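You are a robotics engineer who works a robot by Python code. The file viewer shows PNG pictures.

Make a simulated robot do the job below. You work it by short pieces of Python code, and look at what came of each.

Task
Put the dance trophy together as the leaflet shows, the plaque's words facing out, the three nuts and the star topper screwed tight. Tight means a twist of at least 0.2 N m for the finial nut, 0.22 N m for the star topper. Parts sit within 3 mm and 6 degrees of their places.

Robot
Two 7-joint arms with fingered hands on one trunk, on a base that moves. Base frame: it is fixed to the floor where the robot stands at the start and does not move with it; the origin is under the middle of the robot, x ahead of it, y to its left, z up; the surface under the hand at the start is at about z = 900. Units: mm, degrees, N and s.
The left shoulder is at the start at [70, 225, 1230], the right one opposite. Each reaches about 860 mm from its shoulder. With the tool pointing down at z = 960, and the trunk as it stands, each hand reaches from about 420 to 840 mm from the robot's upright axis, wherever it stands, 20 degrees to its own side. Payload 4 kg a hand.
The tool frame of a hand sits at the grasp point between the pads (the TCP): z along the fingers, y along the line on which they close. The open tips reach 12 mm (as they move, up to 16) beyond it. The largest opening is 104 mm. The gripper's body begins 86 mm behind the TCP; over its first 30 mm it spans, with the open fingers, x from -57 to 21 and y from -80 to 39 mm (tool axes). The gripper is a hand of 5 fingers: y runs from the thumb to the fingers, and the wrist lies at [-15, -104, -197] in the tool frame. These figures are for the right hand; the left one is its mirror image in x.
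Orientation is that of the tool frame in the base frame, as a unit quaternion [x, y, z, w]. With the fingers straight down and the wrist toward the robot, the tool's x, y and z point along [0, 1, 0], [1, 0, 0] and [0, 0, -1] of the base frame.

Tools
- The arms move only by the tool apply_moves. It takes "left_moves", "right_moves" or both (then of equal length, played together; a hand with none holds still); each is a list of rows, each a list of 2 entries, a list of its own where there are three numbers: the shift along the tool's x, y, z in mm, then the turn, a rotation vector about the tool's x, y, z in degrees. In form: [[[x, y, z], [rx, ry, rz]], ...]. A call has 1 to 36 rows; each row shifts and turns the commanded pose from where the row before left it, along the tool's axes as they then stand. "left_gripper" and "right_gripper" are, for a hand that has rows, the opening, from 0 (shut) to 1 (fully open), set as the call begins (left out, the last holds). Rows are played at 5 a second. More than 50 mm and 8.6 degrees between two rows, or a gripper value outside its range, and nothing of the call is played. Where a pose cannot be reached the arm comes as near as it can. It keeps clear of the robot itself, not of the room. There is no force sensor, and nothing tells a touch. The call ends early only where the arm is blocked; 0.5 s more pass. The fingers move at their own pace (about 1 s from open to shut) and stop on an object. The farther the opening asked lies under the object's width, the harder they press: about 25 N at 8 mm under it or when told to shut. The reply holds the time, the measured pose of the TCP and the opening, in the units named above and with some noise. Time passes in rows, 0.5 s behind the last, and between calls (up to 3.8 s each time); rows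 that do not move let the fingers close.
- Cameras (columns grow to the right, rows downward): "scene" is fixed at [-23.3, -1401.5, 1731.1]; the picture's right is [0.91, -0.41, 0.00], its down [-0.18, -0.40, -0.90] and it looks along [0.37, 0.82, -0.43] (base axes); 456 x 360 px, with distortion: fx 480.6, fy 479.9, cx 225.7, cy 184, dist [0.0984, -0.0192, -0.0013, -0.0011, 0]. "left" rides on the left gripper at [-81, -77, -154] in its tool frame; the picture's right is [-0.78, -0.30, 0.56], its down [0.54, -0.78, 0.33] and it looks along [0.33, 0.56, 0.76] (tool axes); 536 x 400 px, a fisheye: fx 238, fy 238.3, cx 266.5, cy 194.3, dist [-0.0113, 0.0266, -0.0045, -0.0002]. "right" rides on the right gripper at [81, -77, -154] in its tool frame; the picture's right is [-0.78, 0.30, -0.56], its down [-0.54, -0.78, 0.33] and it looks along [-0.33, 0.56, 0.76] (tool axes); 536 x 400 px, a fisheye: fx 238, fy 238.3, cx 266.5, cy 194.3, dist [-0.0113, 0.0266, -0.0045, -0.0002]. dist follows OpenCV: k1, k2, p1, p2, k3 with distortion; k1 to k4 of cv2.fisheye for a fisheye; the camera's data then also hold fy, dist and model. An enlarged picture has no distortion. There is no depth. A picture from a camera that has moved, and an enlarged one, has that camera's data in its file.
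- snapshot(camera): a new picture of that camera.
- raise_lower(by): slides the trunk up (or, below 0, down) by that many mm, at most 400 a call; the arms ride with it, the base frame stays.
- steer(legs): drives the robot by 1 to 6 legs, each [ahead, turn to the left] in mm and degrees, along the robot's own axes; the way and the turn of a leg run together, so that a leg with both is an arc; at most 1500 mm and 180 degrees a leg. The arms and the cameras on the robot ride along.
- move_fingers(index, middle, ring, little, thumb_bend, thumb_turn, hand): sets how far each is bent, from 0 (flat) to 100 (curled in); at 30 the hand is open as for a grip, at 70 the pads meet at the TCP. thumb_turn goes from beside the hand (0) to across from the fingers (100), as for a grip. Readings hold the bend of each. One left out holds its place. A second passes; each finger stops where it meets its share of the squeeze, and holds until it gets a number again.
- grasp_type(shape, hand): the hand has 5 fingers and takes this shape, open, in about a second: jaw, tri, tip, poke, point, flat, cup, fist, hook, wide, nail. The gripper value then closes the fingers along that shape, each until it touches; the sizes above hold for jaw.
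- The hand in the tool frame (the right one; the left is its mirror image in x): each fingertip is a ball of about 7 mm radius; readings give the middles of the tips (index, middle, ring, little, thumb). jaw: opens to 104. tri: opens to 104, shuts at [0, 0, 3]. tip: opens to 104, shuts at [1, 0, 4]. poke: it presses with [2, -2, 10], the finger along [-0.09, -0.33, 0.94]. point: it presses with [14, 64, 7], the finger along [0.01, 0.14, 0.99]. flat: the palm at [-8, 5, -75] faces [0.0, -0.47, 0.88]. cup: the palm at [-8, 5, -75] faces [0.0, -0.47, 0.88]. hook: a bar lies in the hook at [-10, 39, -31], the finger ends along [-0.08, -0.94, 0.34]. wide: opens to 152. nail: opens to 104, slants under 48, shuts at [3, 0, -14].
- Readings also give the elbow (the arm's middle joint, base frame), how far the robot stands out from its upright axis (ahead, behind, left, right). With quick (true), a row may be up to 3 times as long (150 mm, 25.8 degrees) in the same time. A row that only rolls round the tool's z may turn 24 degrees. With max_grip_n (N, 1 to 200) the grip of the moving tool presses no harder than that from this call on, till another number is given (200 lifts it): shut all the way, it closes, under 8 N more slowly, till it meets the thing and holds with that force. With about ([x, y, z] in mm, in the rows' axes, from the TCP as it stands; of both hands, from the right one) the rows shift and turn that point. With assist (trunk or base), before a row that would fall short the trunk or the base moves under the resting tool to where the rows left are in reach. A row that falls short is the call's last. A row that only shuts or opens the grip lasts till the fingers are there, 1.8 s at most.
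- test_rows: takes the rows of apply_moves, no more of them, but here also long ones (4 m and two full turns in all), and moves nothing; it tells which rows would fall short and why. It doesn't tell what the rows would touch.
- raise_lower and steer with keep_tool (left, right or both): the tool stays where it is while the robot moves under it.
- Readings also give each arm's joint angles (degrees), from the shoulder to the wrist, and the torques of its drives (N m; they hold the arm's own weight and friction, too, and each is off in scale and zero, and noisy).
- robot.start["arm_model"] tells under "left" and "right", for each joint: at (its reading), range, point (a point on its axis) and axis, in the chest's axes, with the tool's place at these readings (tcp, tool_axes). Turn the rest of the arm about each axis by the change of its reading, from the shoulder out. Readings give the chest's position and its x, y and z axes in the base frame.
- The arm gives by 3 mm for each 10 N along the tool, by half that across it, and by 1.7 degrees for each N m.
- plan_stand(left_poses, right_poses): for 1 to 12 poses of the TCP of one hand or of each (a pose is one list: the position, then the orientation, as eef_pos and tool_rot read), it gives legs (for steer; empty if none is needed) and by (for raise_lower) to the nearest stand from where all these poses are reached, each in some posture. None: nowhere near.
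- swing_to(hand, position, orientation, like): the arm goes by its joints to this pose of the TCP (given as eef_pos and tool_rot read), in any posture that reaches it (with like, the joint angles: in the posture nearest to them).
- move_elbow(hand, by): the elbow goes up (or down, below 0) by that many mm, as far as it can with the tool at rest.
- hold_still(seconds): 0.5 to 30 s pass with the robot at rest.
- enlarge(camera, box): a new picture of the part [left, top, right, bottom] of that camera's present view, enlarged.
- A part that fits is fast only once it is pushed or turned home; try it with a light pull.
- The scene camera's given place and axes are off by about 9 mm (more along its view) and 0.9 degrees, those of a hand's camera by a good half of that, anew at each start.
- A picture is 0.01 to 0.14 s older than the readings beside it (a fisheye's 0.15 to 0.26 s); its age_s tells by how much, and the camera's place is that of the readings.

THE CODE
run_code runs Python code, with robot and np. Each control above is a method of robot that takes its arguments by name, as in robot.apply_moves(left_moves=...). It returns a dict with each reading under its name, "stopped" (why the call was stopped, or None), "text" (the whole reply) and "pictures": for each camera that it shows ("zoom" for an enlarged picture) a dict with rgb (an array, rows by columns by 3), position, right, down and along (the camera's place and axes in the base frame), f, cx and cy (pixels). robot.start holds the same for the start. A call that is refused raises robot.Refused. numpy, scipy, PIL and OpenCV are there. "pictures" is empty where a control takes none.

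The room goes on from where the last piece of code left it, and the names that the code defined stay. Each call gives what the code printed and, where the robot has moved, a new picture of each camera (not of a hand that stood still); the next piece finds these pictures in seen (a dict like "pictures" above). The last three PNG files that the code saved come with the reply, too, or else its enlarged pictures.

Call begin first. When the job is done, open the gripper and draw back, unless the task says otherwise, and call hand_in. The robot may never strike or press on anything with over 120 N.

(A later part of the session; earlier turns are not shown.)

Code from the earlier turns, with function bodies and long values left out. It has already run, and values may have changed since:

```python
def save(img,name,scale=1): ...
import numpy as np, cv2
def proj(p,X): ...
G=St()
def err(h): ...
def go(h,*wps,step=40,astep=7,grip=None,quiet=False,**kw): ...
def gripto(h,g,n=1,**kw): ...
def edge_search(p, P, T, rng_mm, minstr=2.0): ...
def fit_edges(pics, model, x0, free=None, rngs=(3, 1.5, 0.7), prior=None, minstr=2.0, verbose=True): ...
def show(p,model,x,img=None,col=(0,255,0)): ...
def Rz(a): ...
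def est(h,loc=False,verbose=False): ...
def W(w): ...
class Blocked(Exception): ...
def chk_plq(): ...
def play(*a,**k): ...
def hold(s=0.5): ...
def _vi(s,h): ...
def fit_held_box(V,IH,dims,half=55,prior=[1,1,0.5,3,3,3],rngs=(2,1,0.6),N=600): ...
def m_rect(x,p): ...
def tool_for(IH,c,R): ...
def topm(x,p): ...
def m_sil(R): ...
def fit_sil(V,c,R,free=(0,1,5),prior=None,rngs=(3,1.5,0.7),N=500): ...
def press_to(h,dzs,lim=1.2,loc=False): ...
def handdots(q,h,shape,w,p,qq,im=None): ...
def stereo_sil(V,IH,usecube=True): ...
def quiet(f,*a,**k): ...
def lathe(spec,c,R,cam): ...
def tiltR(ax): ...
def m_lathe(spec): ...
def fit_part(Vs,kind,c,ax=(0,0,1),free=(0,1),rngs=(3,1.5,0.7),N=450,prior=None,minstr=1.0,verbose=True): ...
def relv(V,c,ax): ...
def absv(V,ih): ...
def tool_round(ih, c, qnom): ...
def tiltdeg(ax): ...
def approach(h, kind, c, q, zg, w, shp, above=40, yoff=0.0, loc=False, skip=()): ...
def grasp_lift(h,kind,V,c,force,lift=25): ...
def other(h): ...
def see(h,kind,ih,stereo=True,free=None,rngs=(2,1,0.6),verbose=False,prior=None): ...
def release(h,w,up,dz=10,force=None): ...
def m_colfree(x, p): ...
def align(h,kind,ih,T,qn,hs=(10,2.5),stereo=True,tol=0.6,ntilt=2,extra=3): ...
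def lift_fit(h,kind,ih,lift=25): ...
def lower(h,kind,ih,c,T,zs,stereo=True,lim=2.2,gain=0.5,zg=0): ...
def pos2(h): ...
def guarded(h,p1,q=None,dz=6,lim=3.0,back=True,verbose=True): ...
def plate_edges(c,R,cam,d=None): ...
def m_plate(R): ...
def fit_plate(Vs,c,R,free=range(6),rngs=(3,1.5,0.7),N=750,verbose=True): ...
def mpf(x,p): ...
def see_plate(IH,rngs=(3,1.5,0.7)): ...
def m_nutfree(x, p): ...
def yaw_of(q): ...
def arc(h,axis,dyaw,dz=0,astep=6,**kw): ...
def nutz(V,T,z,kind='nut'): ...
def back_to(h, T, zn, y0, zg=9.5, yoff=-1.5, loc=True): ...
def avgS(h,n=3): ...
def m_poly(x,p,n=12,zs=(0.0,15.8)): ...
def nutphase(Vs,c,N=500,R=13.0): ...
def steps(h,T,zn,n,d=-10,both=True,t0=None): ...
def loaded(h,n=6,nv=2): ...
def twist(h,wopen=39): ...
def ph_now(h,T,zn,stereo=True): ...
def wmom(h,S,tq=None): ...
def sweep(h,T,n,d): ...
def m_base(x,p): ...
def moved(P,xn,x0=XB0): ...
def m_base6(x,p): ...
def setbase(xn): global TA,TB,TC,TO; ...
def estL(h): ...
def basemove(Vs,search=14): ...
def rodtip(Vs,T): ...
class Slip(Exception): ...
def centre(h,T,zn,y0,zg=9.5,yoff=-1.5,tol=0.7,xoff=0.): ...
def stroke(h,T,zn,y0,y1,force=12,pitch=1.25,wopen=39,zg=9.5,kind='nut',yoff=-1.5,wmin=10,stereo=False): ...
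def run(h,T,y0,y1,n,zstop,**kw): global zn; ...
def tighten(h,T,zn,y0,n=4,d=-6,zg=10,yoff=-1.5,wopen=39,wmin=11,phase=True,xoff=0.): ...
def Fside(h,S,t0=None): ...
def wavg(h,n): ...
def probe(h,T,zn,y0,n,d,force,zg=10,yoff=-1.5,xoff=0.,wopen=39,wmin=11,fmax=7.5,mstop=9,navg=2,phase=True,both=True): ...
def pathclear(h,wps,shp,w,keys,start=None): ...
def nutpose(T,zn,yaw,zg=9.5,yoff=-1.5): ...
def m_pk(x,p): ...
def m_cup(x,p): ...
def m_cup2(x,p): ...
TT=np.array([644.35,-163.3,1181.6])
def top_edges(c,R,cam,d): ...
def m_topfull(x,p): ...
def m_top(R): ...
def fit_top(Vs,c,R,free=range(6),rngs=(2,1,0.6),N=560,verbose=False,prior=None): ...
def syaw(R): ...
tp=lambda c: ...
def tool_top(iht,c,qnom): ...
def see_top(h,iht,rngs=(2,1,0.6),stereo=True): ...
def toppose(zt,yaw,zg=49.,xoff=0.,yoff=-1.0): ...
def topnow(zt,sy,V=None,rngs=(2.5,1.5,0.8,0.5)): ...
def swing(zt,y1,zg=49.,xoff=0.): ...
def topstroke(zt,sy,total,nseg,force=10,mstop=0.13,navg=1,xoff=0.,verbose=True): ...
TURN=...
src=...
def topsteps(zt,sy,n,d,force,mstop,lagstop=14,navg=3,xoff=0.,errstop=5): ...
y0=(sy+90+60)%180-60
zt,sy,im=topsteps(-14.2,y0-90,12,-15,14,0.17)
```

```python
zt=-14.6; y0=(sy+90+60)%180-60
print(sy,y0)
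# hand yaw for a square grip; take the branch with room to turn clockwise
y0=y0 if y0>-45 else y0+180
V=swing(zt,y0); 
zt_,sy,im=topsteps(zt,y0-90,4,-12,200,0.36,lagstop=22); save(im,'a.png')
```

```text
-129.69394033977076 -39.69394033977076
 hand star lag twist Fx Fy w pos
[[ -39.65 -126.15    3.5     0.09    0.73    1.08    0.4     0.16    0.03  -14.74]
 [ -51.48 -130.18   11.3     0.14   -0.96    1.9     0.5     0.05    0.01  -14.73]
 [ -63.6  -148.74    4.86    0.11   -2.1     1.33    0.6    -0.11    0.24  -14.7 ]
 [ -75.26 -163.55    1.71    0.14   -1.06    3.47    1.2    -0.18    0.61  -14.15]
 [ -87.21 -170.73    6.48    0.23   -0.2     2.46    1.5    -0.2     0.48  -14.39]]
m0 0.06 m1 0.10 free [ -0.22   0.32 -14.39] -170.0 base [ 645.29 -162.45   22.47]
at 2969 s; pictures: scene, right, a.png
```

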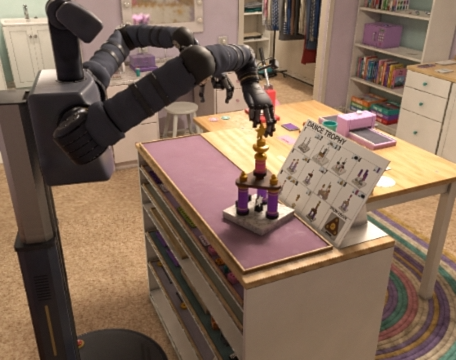

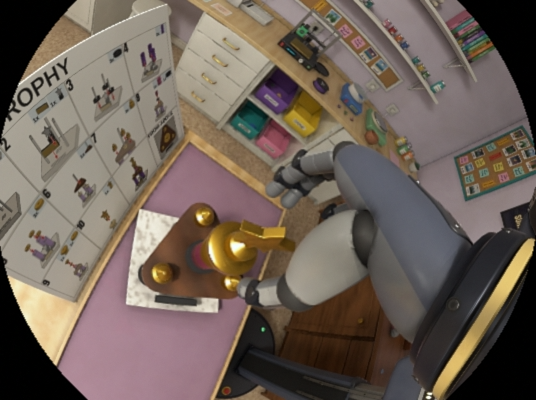

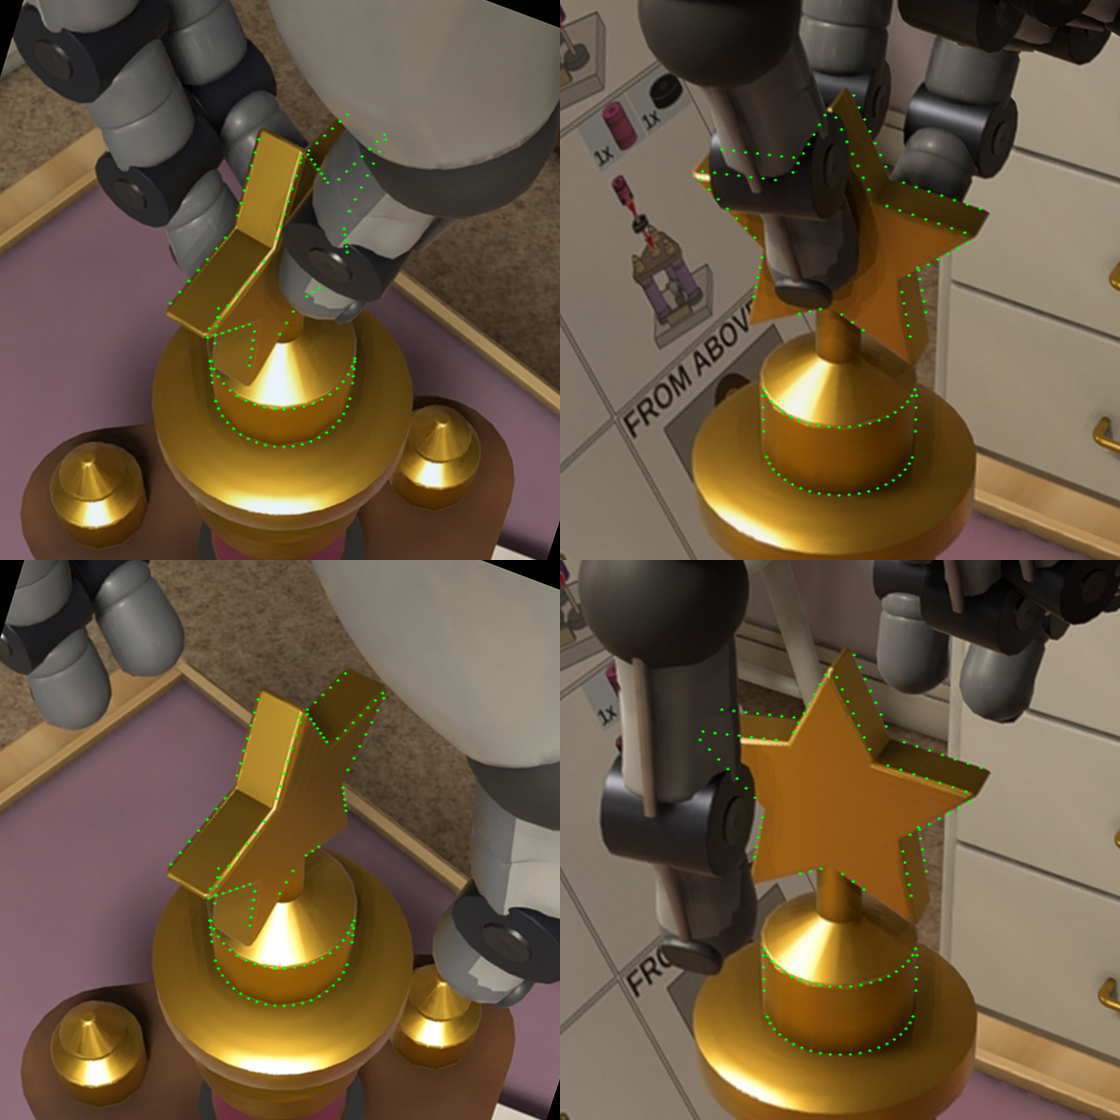

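```python
y0=(sy+90+60)%180-60; print(y0); V=swing(zt,y0)
zt_,sy,im=topsteps(zt,y0-90,10,-10,200,0.36,lagstop=22,navg=4); save(im,'a.png')
```

```text
99.9790200928706
 hand star lag twist Fx Fy w pos
[[100.08   9.76  -0.33   0.07  -2.25   0.63   4.2    0.16   0.19 -14.53]
 [ 90.     9.56   9.56   0.02  -1.13   1.15   3.     0.36   0.38 -14.57]
 [ 80.19   4.96  14.77   0.14  -2.09   0.81   3.4    0.51   0.4  -14.65]
 [ 70.19  -9.6   10.21   0.15  -0.86   0.05   3.4    0.48   0.4  -14.68]
 [ 60.43 -21.6    7.98   0.18  -0.27   1.49   4.2    0.6    0.3  -14.85]
 [ 50.54 -31.56   7.9    0.2   -0.22   0.39   3.3    0.63   0.46 -14.72]
 [ 40.63 -33.25  16.12   0.21   0.14  -1.59   3.5    0.35   0.26 -14.8 ]
 [ 30.36 -46.34  13.3    0.28  -0.77   0.54   3.    -0.05   0.69 -14.29]
 [ 20.32 -54.39  15.29   0.25   1.58   0.66   3.1    0.2    0.58 -14.58]
 [ 10.17 -61.74  18.09   0.35   1.64   1.22   3.5    0.48   0.54 -14.65]
 [  0.54 -68.68  20.78   0.49   1.89   0.79   3.2    0.6    0.45 -14.61]]
m0 0.04 m1 0.08 free [  0.05   0.59 -14.46] -70.5 base [ 645.48 -162.39   22.44]
at 3014 s; pictures: scene, right, a.png
```

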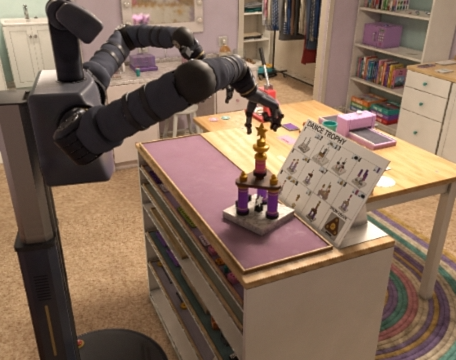

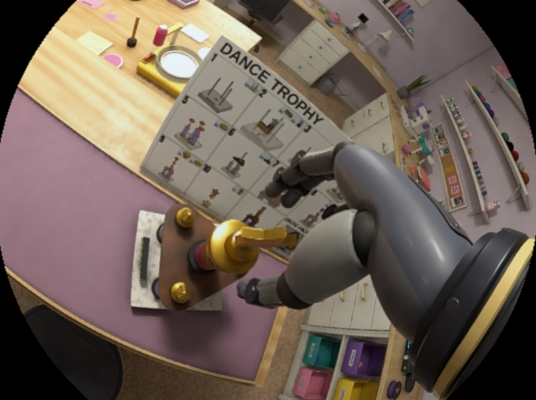

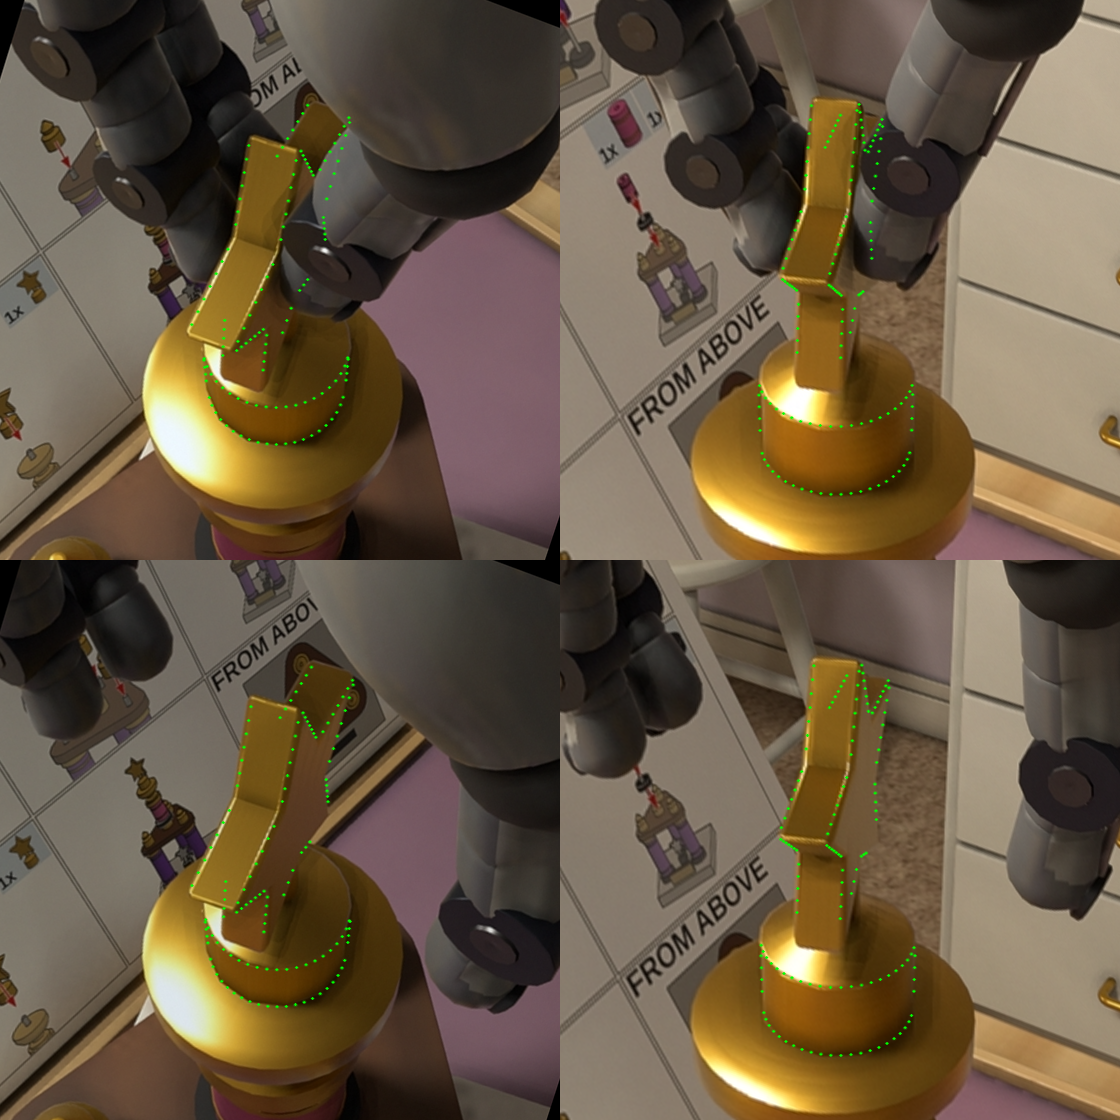

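```python
y0=sy+90; V=swing(zt,y0)
src='''
def loosen(zt,sy,n,d,force):
    h='right'; gripto(h,W(30),2); m0,M0=wavg(h,3); gripto(h,0,6,max_grip_n=force); s=sy
    for i in range(n+1):
        if i: arc(h,TT[:2],d,dz=1.25*d/360)
        m,M=wavg(h,2); V=est(h,True); hy=yaw_of(V.q); VL=estL('left'); b=basemove([VL])[0]
        c,s,im=topnow(zt,s+(d*0.6 if i else 0),V,rngs=(4,2.5,1.5,0.8,0.5)); lag=(s+90-hy+90)%180-90
        print(np.array([hy,s,lag,m-m0,(M-M0)[1]/0.2,-(M-M0)[0]/0.2,G.S[h+'_gripper_width'],*(c-TT)]),b)
        if m-m0<-0.55 or lag<-28 or (b is not None and b[2]>24): print('stop'); break
    gripto(h,W(68),5); c2,s2,im2=topnow(zt,s); print('free',c2-TT,s2)
    return c2[2]-TT[2],s2,np.vstack([im,im2])
'''
open('/workdir/top.py','a').write(src); exec(src)
s_before=sy
zt_,sy,im=loosen(zt,sy,8,12,200); save(im,'a.png')
```

```text
[ 19.27 -69.28   1.45  -0.01   1.53   0.73   1.8    0.6    0.39 -14.98] [ 645.56 -162.05   22.45]
[ 31.33 -68.72 -10.05   0.05   2.15   1.34   1.8    0.32   0.45 -15.05] [ 645.7  -162.03   22.51]
[ 42.66 -67.07 -19.72  -0.27   5.47  -0.55   1.3    0.11   0.06 -15.09] [ 645.37 -162.18   22.39]
[ 55.31 -64.51 -29.81  -0.21   1.14   1.26   2.2   -0.12   0.51 -14.73] [ 645.29 -161.98   22.47]
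stop
free [  0.16   0.14 -14.99] -67.77824614473366
at 3029 s; pictures: scene, right, a.png
```

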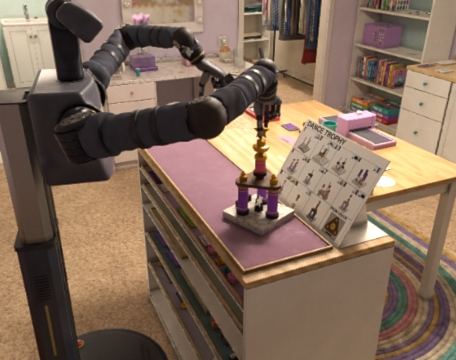

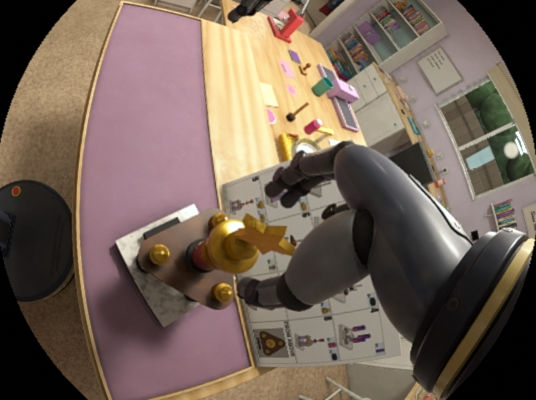

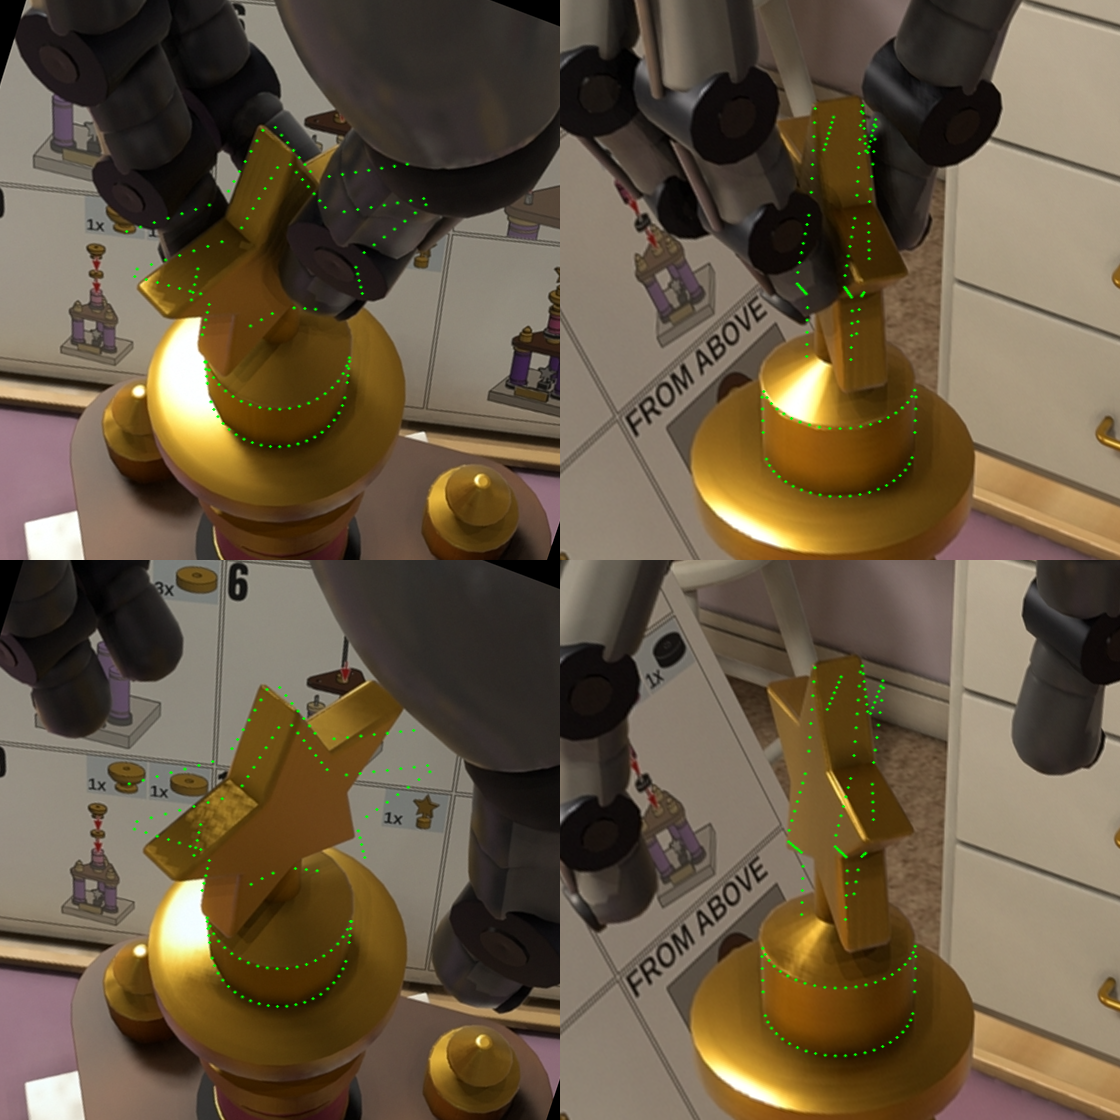

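```python
src='''
def topnow(zt,sy,V=None,rngs=None,span=24):
    V=V or est('right',True); Vs=[V,est('left',True)]; c=TT+[0,0,zt]
    qs=[v.look(c+[0,0,37],48,560) for v in Vs]; pics=[q['src'] for q in qs]; best=None
    for a in np.arange(-span,span+1,8.):
        m=m_top(Rz(sy+a)); x=fit_edges(pics,m,[*c,0,0,0],free=[0,1,2,5],rngs=(2,1,0.6),minstr=1.0,verbose=False,prior=[1,1,1,9,9,30]); sc=0
        for p in pics:
            P,T,M=m(x,p); e,n,s_,ok,b=edge_search(p,P,T,0.6,1.0); r=np.abs(((proj(p,P)-e)*n).sum(1)/s_); sc+=(ok&M&(r<0.3))[:140].sum()
        if best is None or sc>best[0]: best=(sc,x,m,sy+a+x[5])
    sc,x,m,s=best; G.sc=sc
    return x[:3],float(s),np.hstack([show(q,m,x) for q in qs])
'''
open('/workdir/top.py','a').write(src); exec(src)
c,sy,im=topnow(-14.5,-48); print(c-TT,sy,G.sc); save(im,'a.png',1.2)
TOT=-1501+(sy-s_before); print(TOT)
```

```text
[  0.66   0.2  -15.02] -37.002247332230716 124
-1467.4762228707973
at 3029 s; pictures: a.png
```

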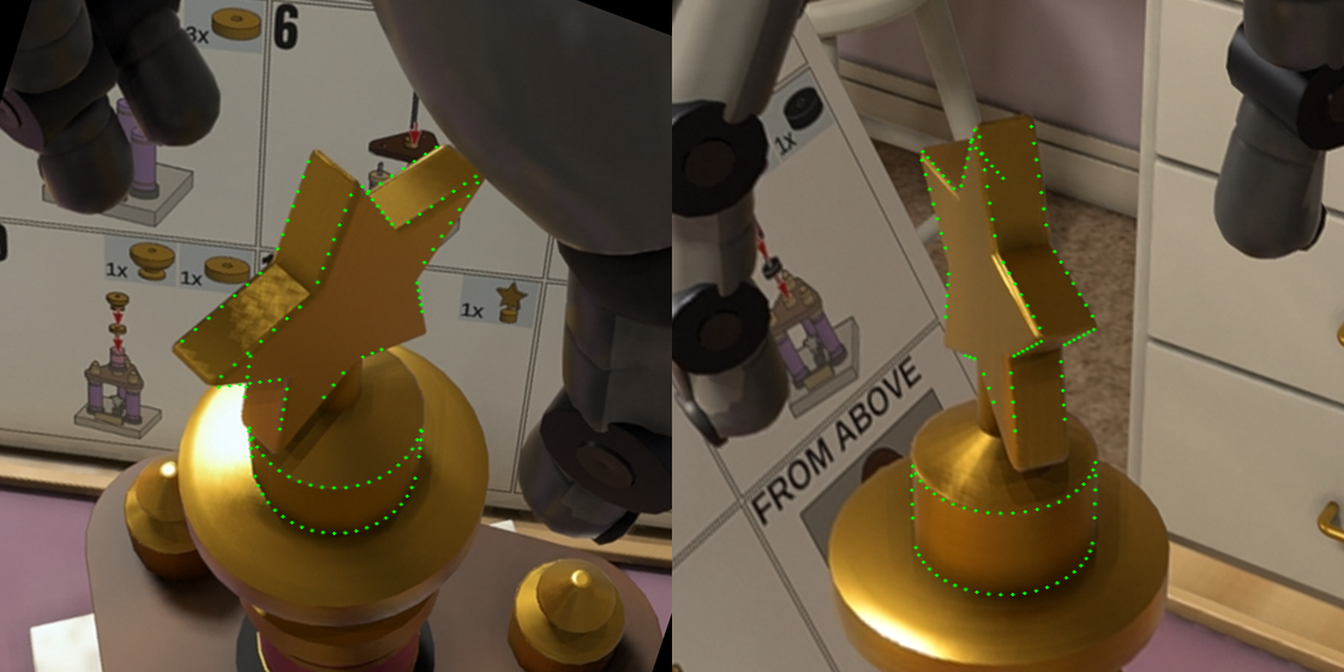

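```python
src='''
def unstroke(zt,sy,total,nseg,force):
    h='right'; gripto(h,W(30),2); m0,M0=wavg(h,2); gripto(h,0,6,max_grip_n=force); L=[]
    for i in range(nseg):
        arc(h,TT[:2],total/nseg,dz=1.25*total/nseg/360); m,M=wavg(h,1); e=err(h)[0]; L.append(round(m-m0,2))
        if np.linalg.norm(e[:2])>6: raise Blocked(str(e))
    gripto(h,W(68),5); V=est(h,True)
    c,s,im=topnow(zt+1.25*total/360,sy+total,V,span=16)
    print('twist',L,'pos',c-TT,'star',round(s,1),'turned',round(s-sy,1),'score',G.sc,'base',basemove([estL('left')])[0])
    return c[2]-TT[2],s,im
'''
open('/workdir/top.py','a').write(src); exec(src)
V=swing(-14.6,sy+90); s0=sy; zt,sy,im=unstroke(-14.6,sy,58,3,200); TOT+=sy-s0; print(TOT)
for k in range(4):
    y0=sy+90-180; V=swing(zt,y0); s0=y0-90
    zt,sy,im=unstroke(zt,s0,108-y0,4,14 if k==0 else 10); TOT+=sy-s0; print(k,round(TOT),round(zt,2))
save(im,'a.png',1.2)
```

```text
twist [np.float64(-0.19), np.float64(-0.1), np.float64(-0.04)] pos [  0.08   0.38 -14.67] star 19.8 turned 56.8 score 127 base [ 645.18 -162.09   22.45]
-1410.6375168136271
twist [np.float64(-0.13), np.float64(-0.2), np.float64(-0.11), np.float64(-0.17)] pos [  0.11   0.44 -14.11] star 14.9 turned 175.1 score 127 base [ 645.07 -162.08   22.44]
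0 -1236 -14.11
twist [np.float64(-0.11), np.float64(-0.01), np.float64(-0.14), np.float64(-0.18)] pos [  0.21   0.48 -13.6 ] star 17.0 turned 182.1 score 124 base [ 645.04 -161.93   22.26]
1 -1053 -13.6
twist [np.float64(-0.09), np.float64(-0.17), np.float64(-0.05), np.float64(-0.16)] pos [  0.11   0.35 -12.71] star 14.1 turned 177.0 score 126 base [ 645.19 -162.2    22.46]
2 -876 -12.71
twist [np.float64(-0.2), np.float64(-0.09), np.float64(0.03), np.float64(-0.18)] pos [  0.2    0.34 -12.01] star 13.0 turned 178.9 score 119 base [ 645.18 -162.19   22.47]
3 -698 -12.01
at 3132 s; pictures: scene, right, a.png
```

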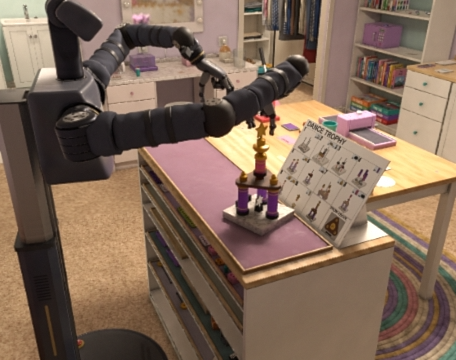

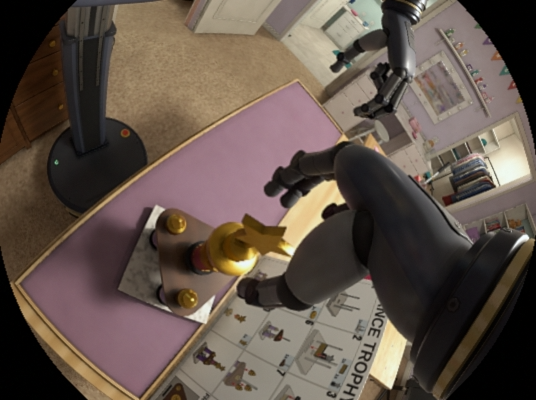

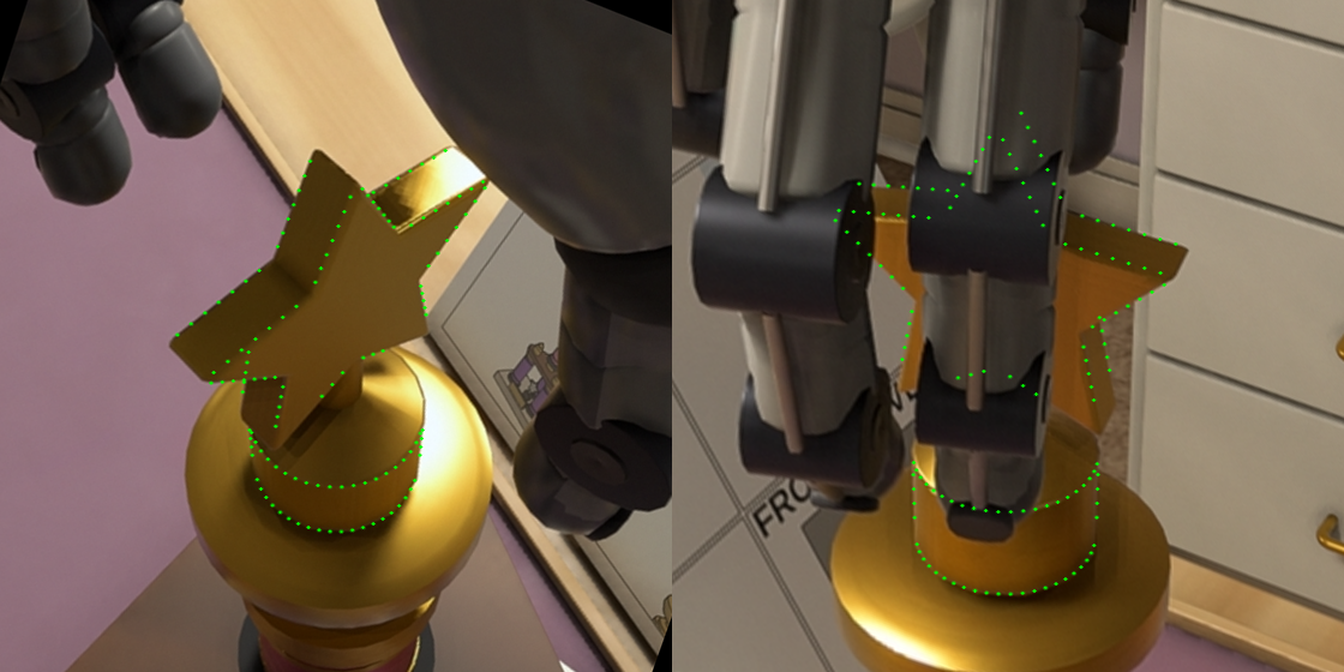

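```python
import inspect
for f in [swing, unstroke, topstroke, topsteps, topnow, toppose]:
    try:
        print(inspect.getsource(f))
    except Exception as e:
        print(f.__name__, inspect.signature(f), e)
print(TOT, zt, sy, TT)
print(G.cmd['right'])
c,s,im=topnow(zt,sy)
print(c,s)
save(im,'a.png')
```

```text
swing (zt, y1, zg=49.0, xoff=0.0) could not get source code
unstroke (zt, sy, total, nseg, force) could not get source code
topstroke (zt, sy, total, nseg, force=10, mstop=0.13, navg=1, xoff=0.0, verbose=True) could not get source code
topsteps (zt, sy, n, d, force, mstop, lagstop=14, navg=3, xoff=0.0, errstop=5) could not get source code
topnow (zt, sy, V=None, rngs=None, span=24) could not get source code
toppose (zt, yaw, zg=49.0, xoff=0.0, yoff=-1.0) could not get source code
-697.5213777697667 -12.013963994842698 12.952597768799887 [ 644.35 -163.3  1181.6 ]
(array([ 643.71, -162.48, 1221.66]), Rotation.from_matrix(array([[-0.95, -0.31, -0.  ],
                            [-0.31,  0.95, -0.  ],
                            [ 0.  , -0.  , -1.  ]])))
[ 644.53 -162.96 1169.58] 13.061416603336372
at 3132 s; pictures: a.png
```

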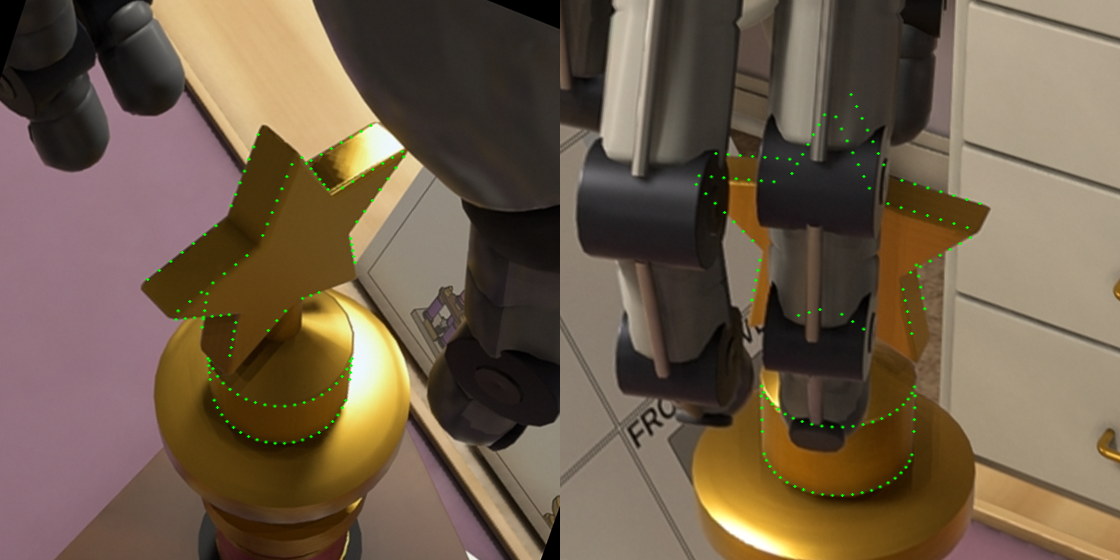

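```python
for k in range(2):
    y0=sy+90-180; V=swing(zt,y0); s0=y0-90
    zt,sy,im=unstroke(zt,s0,108-y0,4,10); TOT+=sy-s0
    print(k,'TOT',TOT,'zt',zt,'sy',sy)
save(im,'a.png')
```

```text
twist [np.float64(-0.08), np.float64(-0.04), np.float64(0.13), np.float64(-0.05)] pos [  0.05   0.34 -11.52] star 19.9 turned 186.9 score 120 base [ 645.12 -162.16   22.46]
0 TOT -510.61097889532596 zt -11.515161180187533 sy 19.862996643240574
twist [np.float64(-0.1), np.float64(-0.07), np.float64(-0.07), np.float64(-0.09)] pos [ -0.08   0.36 -10.95] star 14.3 turned 174.5 score 122 base [ 645.01 -162.19   22.44]
1 TOT -336.1357231714855 zt -10.953852964215457 sy 14.33825236708104
at 3177 s; pictures: scene, a.png
```

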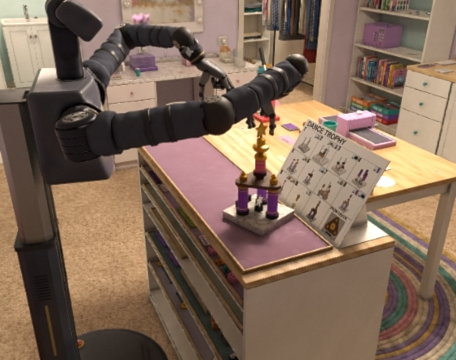

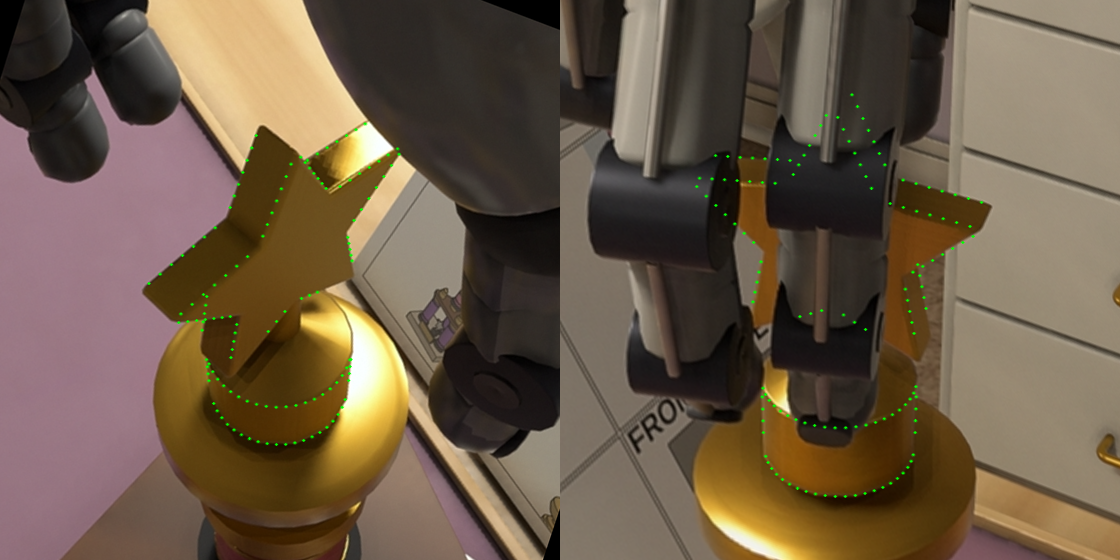

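```python
y0=sy+90-180; V=swing(zt,y0); s0=y0-90
zt,sy,im=unstroke(zt,s0,108-y0,4,10); TOT+=sy-s0
print('TOT',TOT,'zt',zt,'sy',sy)
y0=sy+90-180; V=swing(zt,y0); s0=y0-90
zt,sy,im=unstroke(zt,s0,94-y0,4,10); TOT+=sy-s0
print('TOT',TOT,'zt',zt,'sy',sy)
save(im,'a.png')
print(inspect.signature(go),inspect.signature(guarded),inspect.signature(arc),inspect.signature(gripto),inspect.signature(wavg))
import dis
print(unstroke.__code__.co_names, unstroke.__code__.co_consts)
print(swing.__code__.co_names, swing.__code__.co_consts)
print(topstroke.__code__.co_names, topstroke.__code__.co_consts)
```

```text
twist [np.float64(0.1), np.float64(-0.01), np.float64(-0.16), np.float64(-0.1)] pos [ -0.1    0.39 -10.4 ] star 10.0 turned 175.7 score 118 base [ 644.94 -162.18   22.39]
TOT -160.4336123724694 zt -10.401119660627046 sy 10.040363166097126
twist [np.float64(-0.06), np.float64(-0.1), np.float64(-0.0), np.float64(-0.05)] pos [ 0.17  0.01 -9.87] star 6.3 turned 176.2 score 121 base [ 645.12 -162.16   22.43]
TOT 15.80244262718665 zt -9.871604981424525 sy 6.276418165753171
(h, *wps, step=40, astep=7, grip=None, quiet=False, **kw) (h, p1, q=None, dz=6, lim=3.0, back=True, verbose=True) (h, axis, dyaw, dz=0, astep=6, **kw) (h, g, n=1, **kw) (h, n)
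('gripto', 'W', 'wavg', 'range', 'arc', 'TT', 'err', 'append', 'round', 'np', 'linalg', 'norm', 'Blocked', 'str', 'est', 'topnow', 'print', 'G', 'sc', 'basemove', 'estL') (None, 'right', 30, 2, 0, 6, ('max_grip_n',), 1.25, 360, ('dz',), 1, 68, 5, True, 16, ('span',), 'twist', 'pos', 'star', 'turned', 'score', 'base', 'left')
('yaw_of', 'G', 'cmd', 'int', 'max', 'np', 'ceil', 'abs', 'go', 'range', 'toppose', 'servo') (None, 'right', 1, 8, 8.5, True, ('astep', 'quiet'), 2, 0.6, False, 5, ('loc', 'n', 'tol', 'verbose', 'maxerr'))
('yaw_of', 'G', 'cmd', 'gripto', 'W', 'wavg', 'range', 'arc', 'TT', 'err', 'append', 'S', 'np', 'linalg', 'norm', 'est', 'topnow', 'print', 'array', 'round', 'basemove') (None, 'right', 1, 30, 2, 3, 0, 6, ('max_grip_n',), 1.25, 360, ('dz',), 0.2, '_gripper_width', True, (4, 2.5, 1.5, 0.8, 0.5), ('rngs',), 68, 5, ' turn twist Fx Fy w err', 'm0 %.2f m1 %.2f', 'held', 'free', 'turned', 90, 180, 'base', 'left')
at 3223 s; pictures: scene, right, a.png
```

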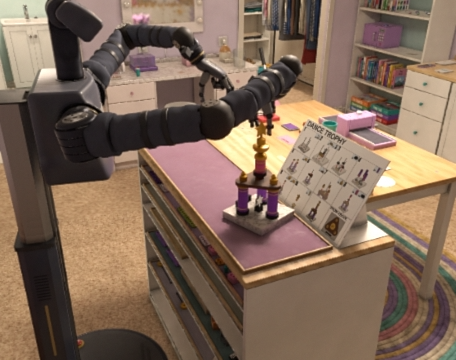

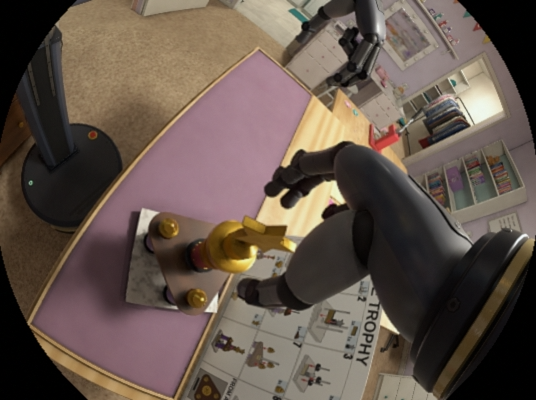

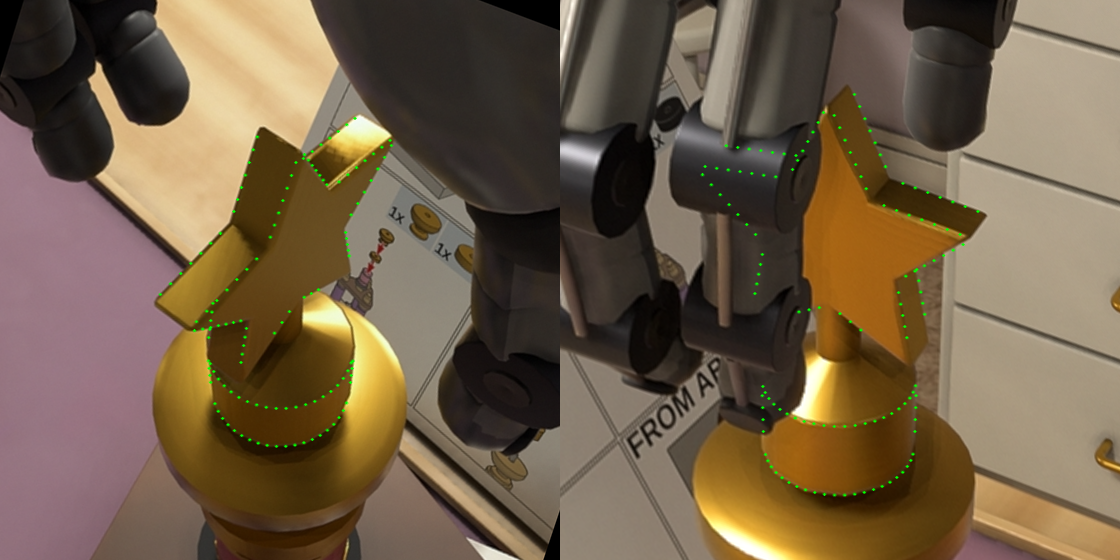

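```python
y0=sy+90-180; V=swing(zt,y0); s0=y0-90
gripto('right',W(30),2)
gripto('right',0,6,max_grip_n=10)
print(G.cmd['right'][0], G.S['right_eef_pos'] if 'right_eef_pos' in G.S else [k for k in G.S])
c,s,im0=topnow(zt,sy); print('held',c-TT,s)
arc('right',TT[:2],20,dz=0.3)
c,s,im1=topnow(c[2]-TT[2],s+20); print('turned',c-TT,s)
p,q=G.cmd['right']
go('right',(p+np.array([0,0,2.5]),q))
c,s,im2=topnow(c[2]-TT[2]+1,s); print('lifted',c-TT,s, G.cmd['right'][0], G.S['right_eef_pos'] if 'right_eef_pos' in G.S else '')
save(im2,'a.png')
```

```text
[ 644.25 -164.09 1224.03] [643.8, -164.5, 1224.1]
held [-0.42  0.02 -9.28] 3.6271852422193334
turned [ 0.35 -0.06 -9.38] 23.50094880724208
right t 3236.6 p [ 643.7 -163.2 1226.3] err [-0.82  0.88 -0.53] aerr [-0.25 -0.23 -0.07] w 4.3 J [123.7, 6.9, -115.8, 80.1, 94.1, -95.3, 117.3]
lifted [-0.17 -0.25 -6.77] 23.726673392832595 [ 644.52 -164.08 1226.83] [643.9, -163.4, 1226.4]
at 3237 s; pictures: scene, right, a.png
```

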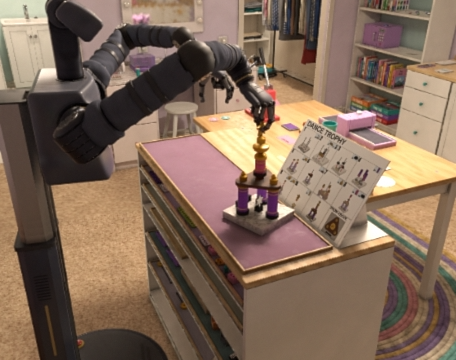

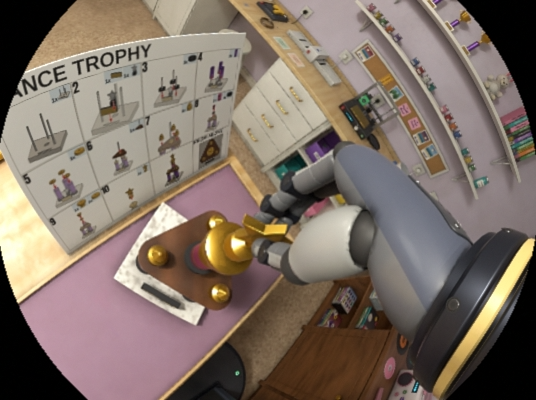

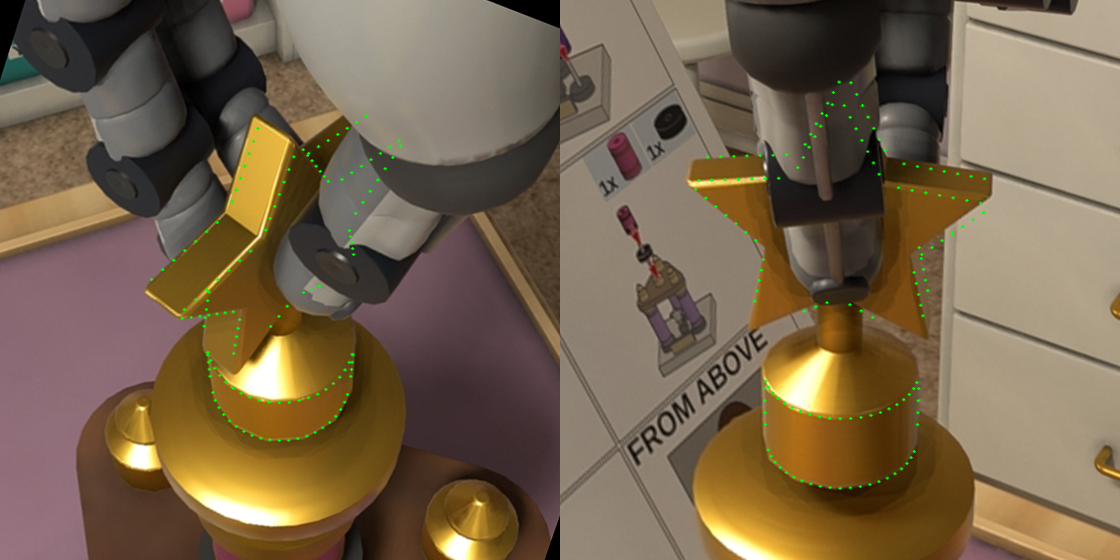

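```python
arc('right',TT[:2],47.8,dz=0)
c,s,im=topnow(-6.8,71.5); print('turned',c-TT,s, G.cmd['right'][0],G.S['right_eef_pos'],yaw_of(G.cmd['right'][1]))
save(im,'a.png')
for k in range(4):
    p,q=G.cmd['right']
    go('right',(p+np.array([0,0,-1.05]),q))
    c,s,im=topnow(c[2]-TT[2],s); print('down',k,c-TT,s)
save(im,'b.png')
```

```text
turned [-0.26 -0.61 -5.93] 88.5874695606801 [ 645.04 -163.69 1226.83] [645.2, -163.2, 1226.9] -16.116262382688408
right t 3240.3 p [ 646.  -163.3 1226.7] err [0.96 0.39 0.92] aerr [-0.42 -0.17 -0.3 ] w 4.3 J [123.6, 22.6, -112.0, 96.3, 83.0, -71.4, 80.7]
down 0 [ 0.82 -0.92 -7.36] 71.63081986307955
right t 3241.3 p [ 645.3 -162.5 1224.8] err [0.26 1.19 0.07] aerr [-0.42 -0.17 -0.3 ] w 4.3 J [123.5, 22.6, -112.0, 96.3, 82.9, -71.3, 80.8]
down 1 [ 0.5  -0.72 -8.55] 70.3424288087678
right t 3242.3 p [ 644.9 -162.4 1224.6] err [-0.14  1.29  0.92] aerr [-0.42 -0.17 -0.3 ] w 4.3 J [123.5, 22.6, -112.0, 96.4, 82.8, -71.3, 81.0]
down 2 [ 0.38 -0.15 -8.93] 71.0867983856979
right t 3243.3 p [ 644.6 -164.  1223. ] err [-0.44 -0.31  0.37] aerr [-0.42 -0.17 -0.3 ] w 3.9 J [123.4, 22.7, -112.1, 96.6, 82.7, -71.2, 81.0]
down 3 [-0.22 -0.05 -9.29] 71.05350350592195
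at 3244 s; pictures: scene, right, a.png, b.png
```

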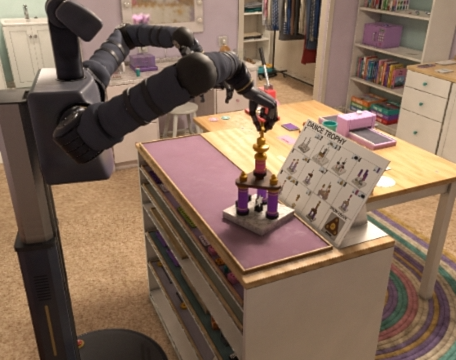

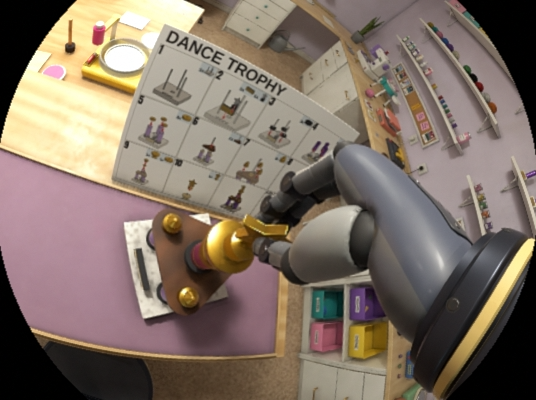

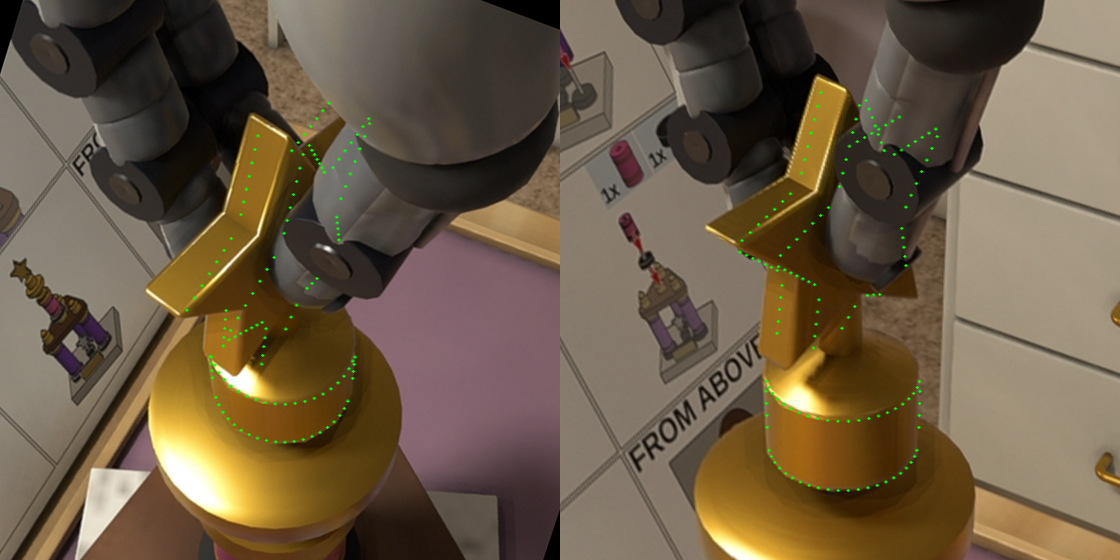

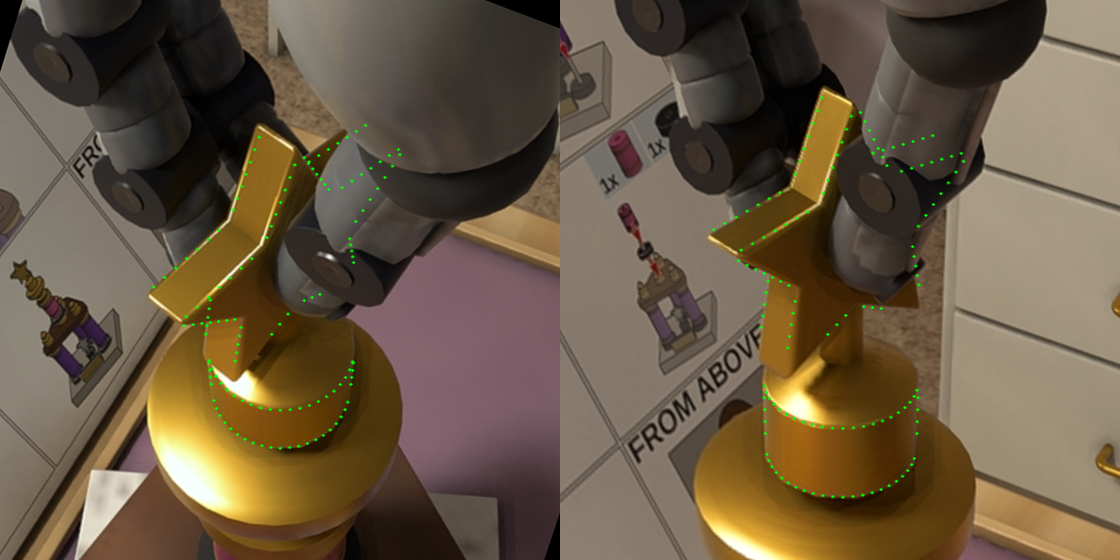

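```python
s_start=71.1
arc('right',TT[:2],-72,dz=-0.25)
c,s,im=topnow(-9.5,s_start-72); print('held',c-TT,s,wavg('right',2))
gripto('right',W(68),5)
V=est('right',True)
c,s,im=topnow(-9.9,s); print('free',c-TT,s)
zt=c[2]-TT[2]; sy=s; TOT=sy-s_start; print(TOT,zt,sy)
save(im,'a.png')
```

```text
held [-0.31  0.52 -9.8 ] 9.146548371673578 (np.float64(0.11638219439014671), array([-0.76,  0.06,  0.14]))
free [-0.27  0.5  -9.73] 7.397831321680137
-63.70216867831986 -9.729566050358471 7.397831321680137
at 3250 s; pictures: scene, right, a.png
```

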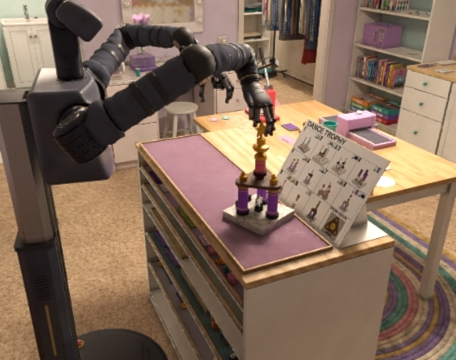

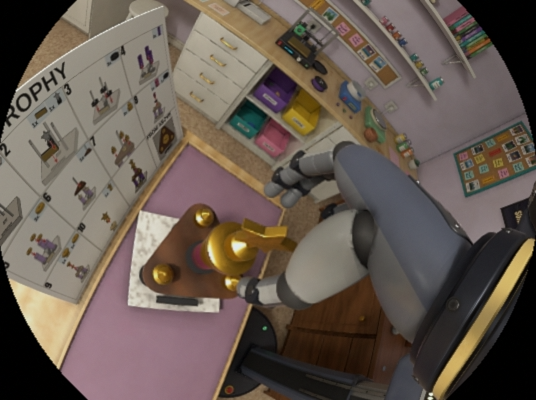

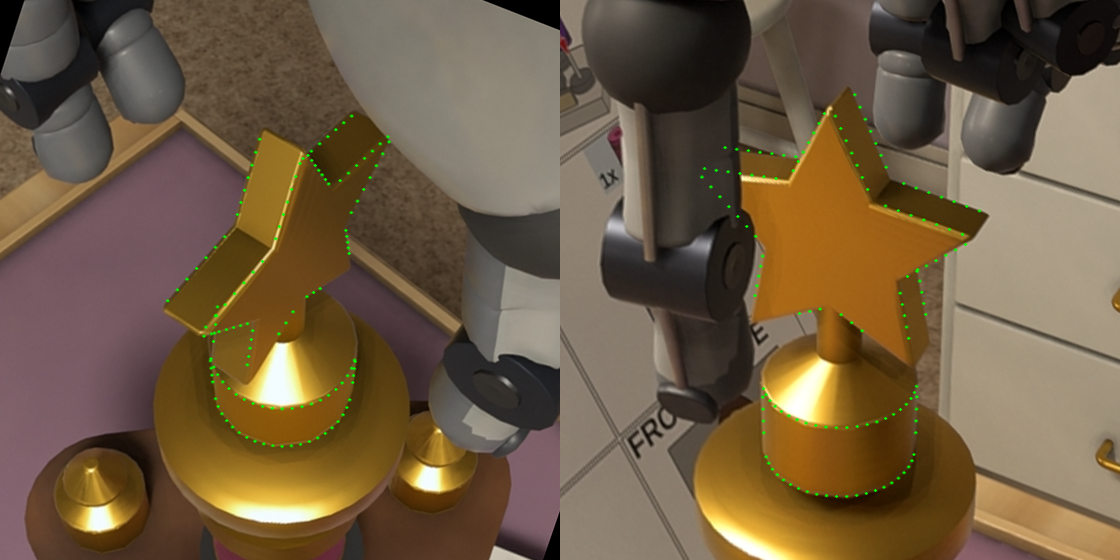

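```python
def cwhalf():
    global zt,sy,TOT,im
    y0=(sy+90+60)%180-60; V=swing(zt,y0); s0=y0-90
    zt,sy,im=topstroke(zt,s0,max(-184,-97-y0),4,mstop=0.2,verbose=False)
    d=(sy-s0+270)%360-270
    TOT+=d
    print('TOT %.1f zt %.2f sy %.1f'%(TOT,zt,sy))
for k in range(2): cwhalf()
save(im,'a.png')
```

```text
m0 0.05 m1 0.07 held [ -0.14   0.45 -10.48] -173.8 free [ -0.16   0.48 -10.38] -174.3 turned -181.7 base [ 643.18 -162.84   22.47]
TOT -245.4 zt -10.38 sy -174.3
m0 0.04 m1 0.11 held [ -0.11   0.61 -10.94] -172.4 free [ -0.16   0.45 -11.02] -173.0 turned -178.7 base [ 644.61 -162.73   22.23]
TOT -424.1 zt -11.02 sy -173.0
at 3301 s; pictures: scene, a.png
```

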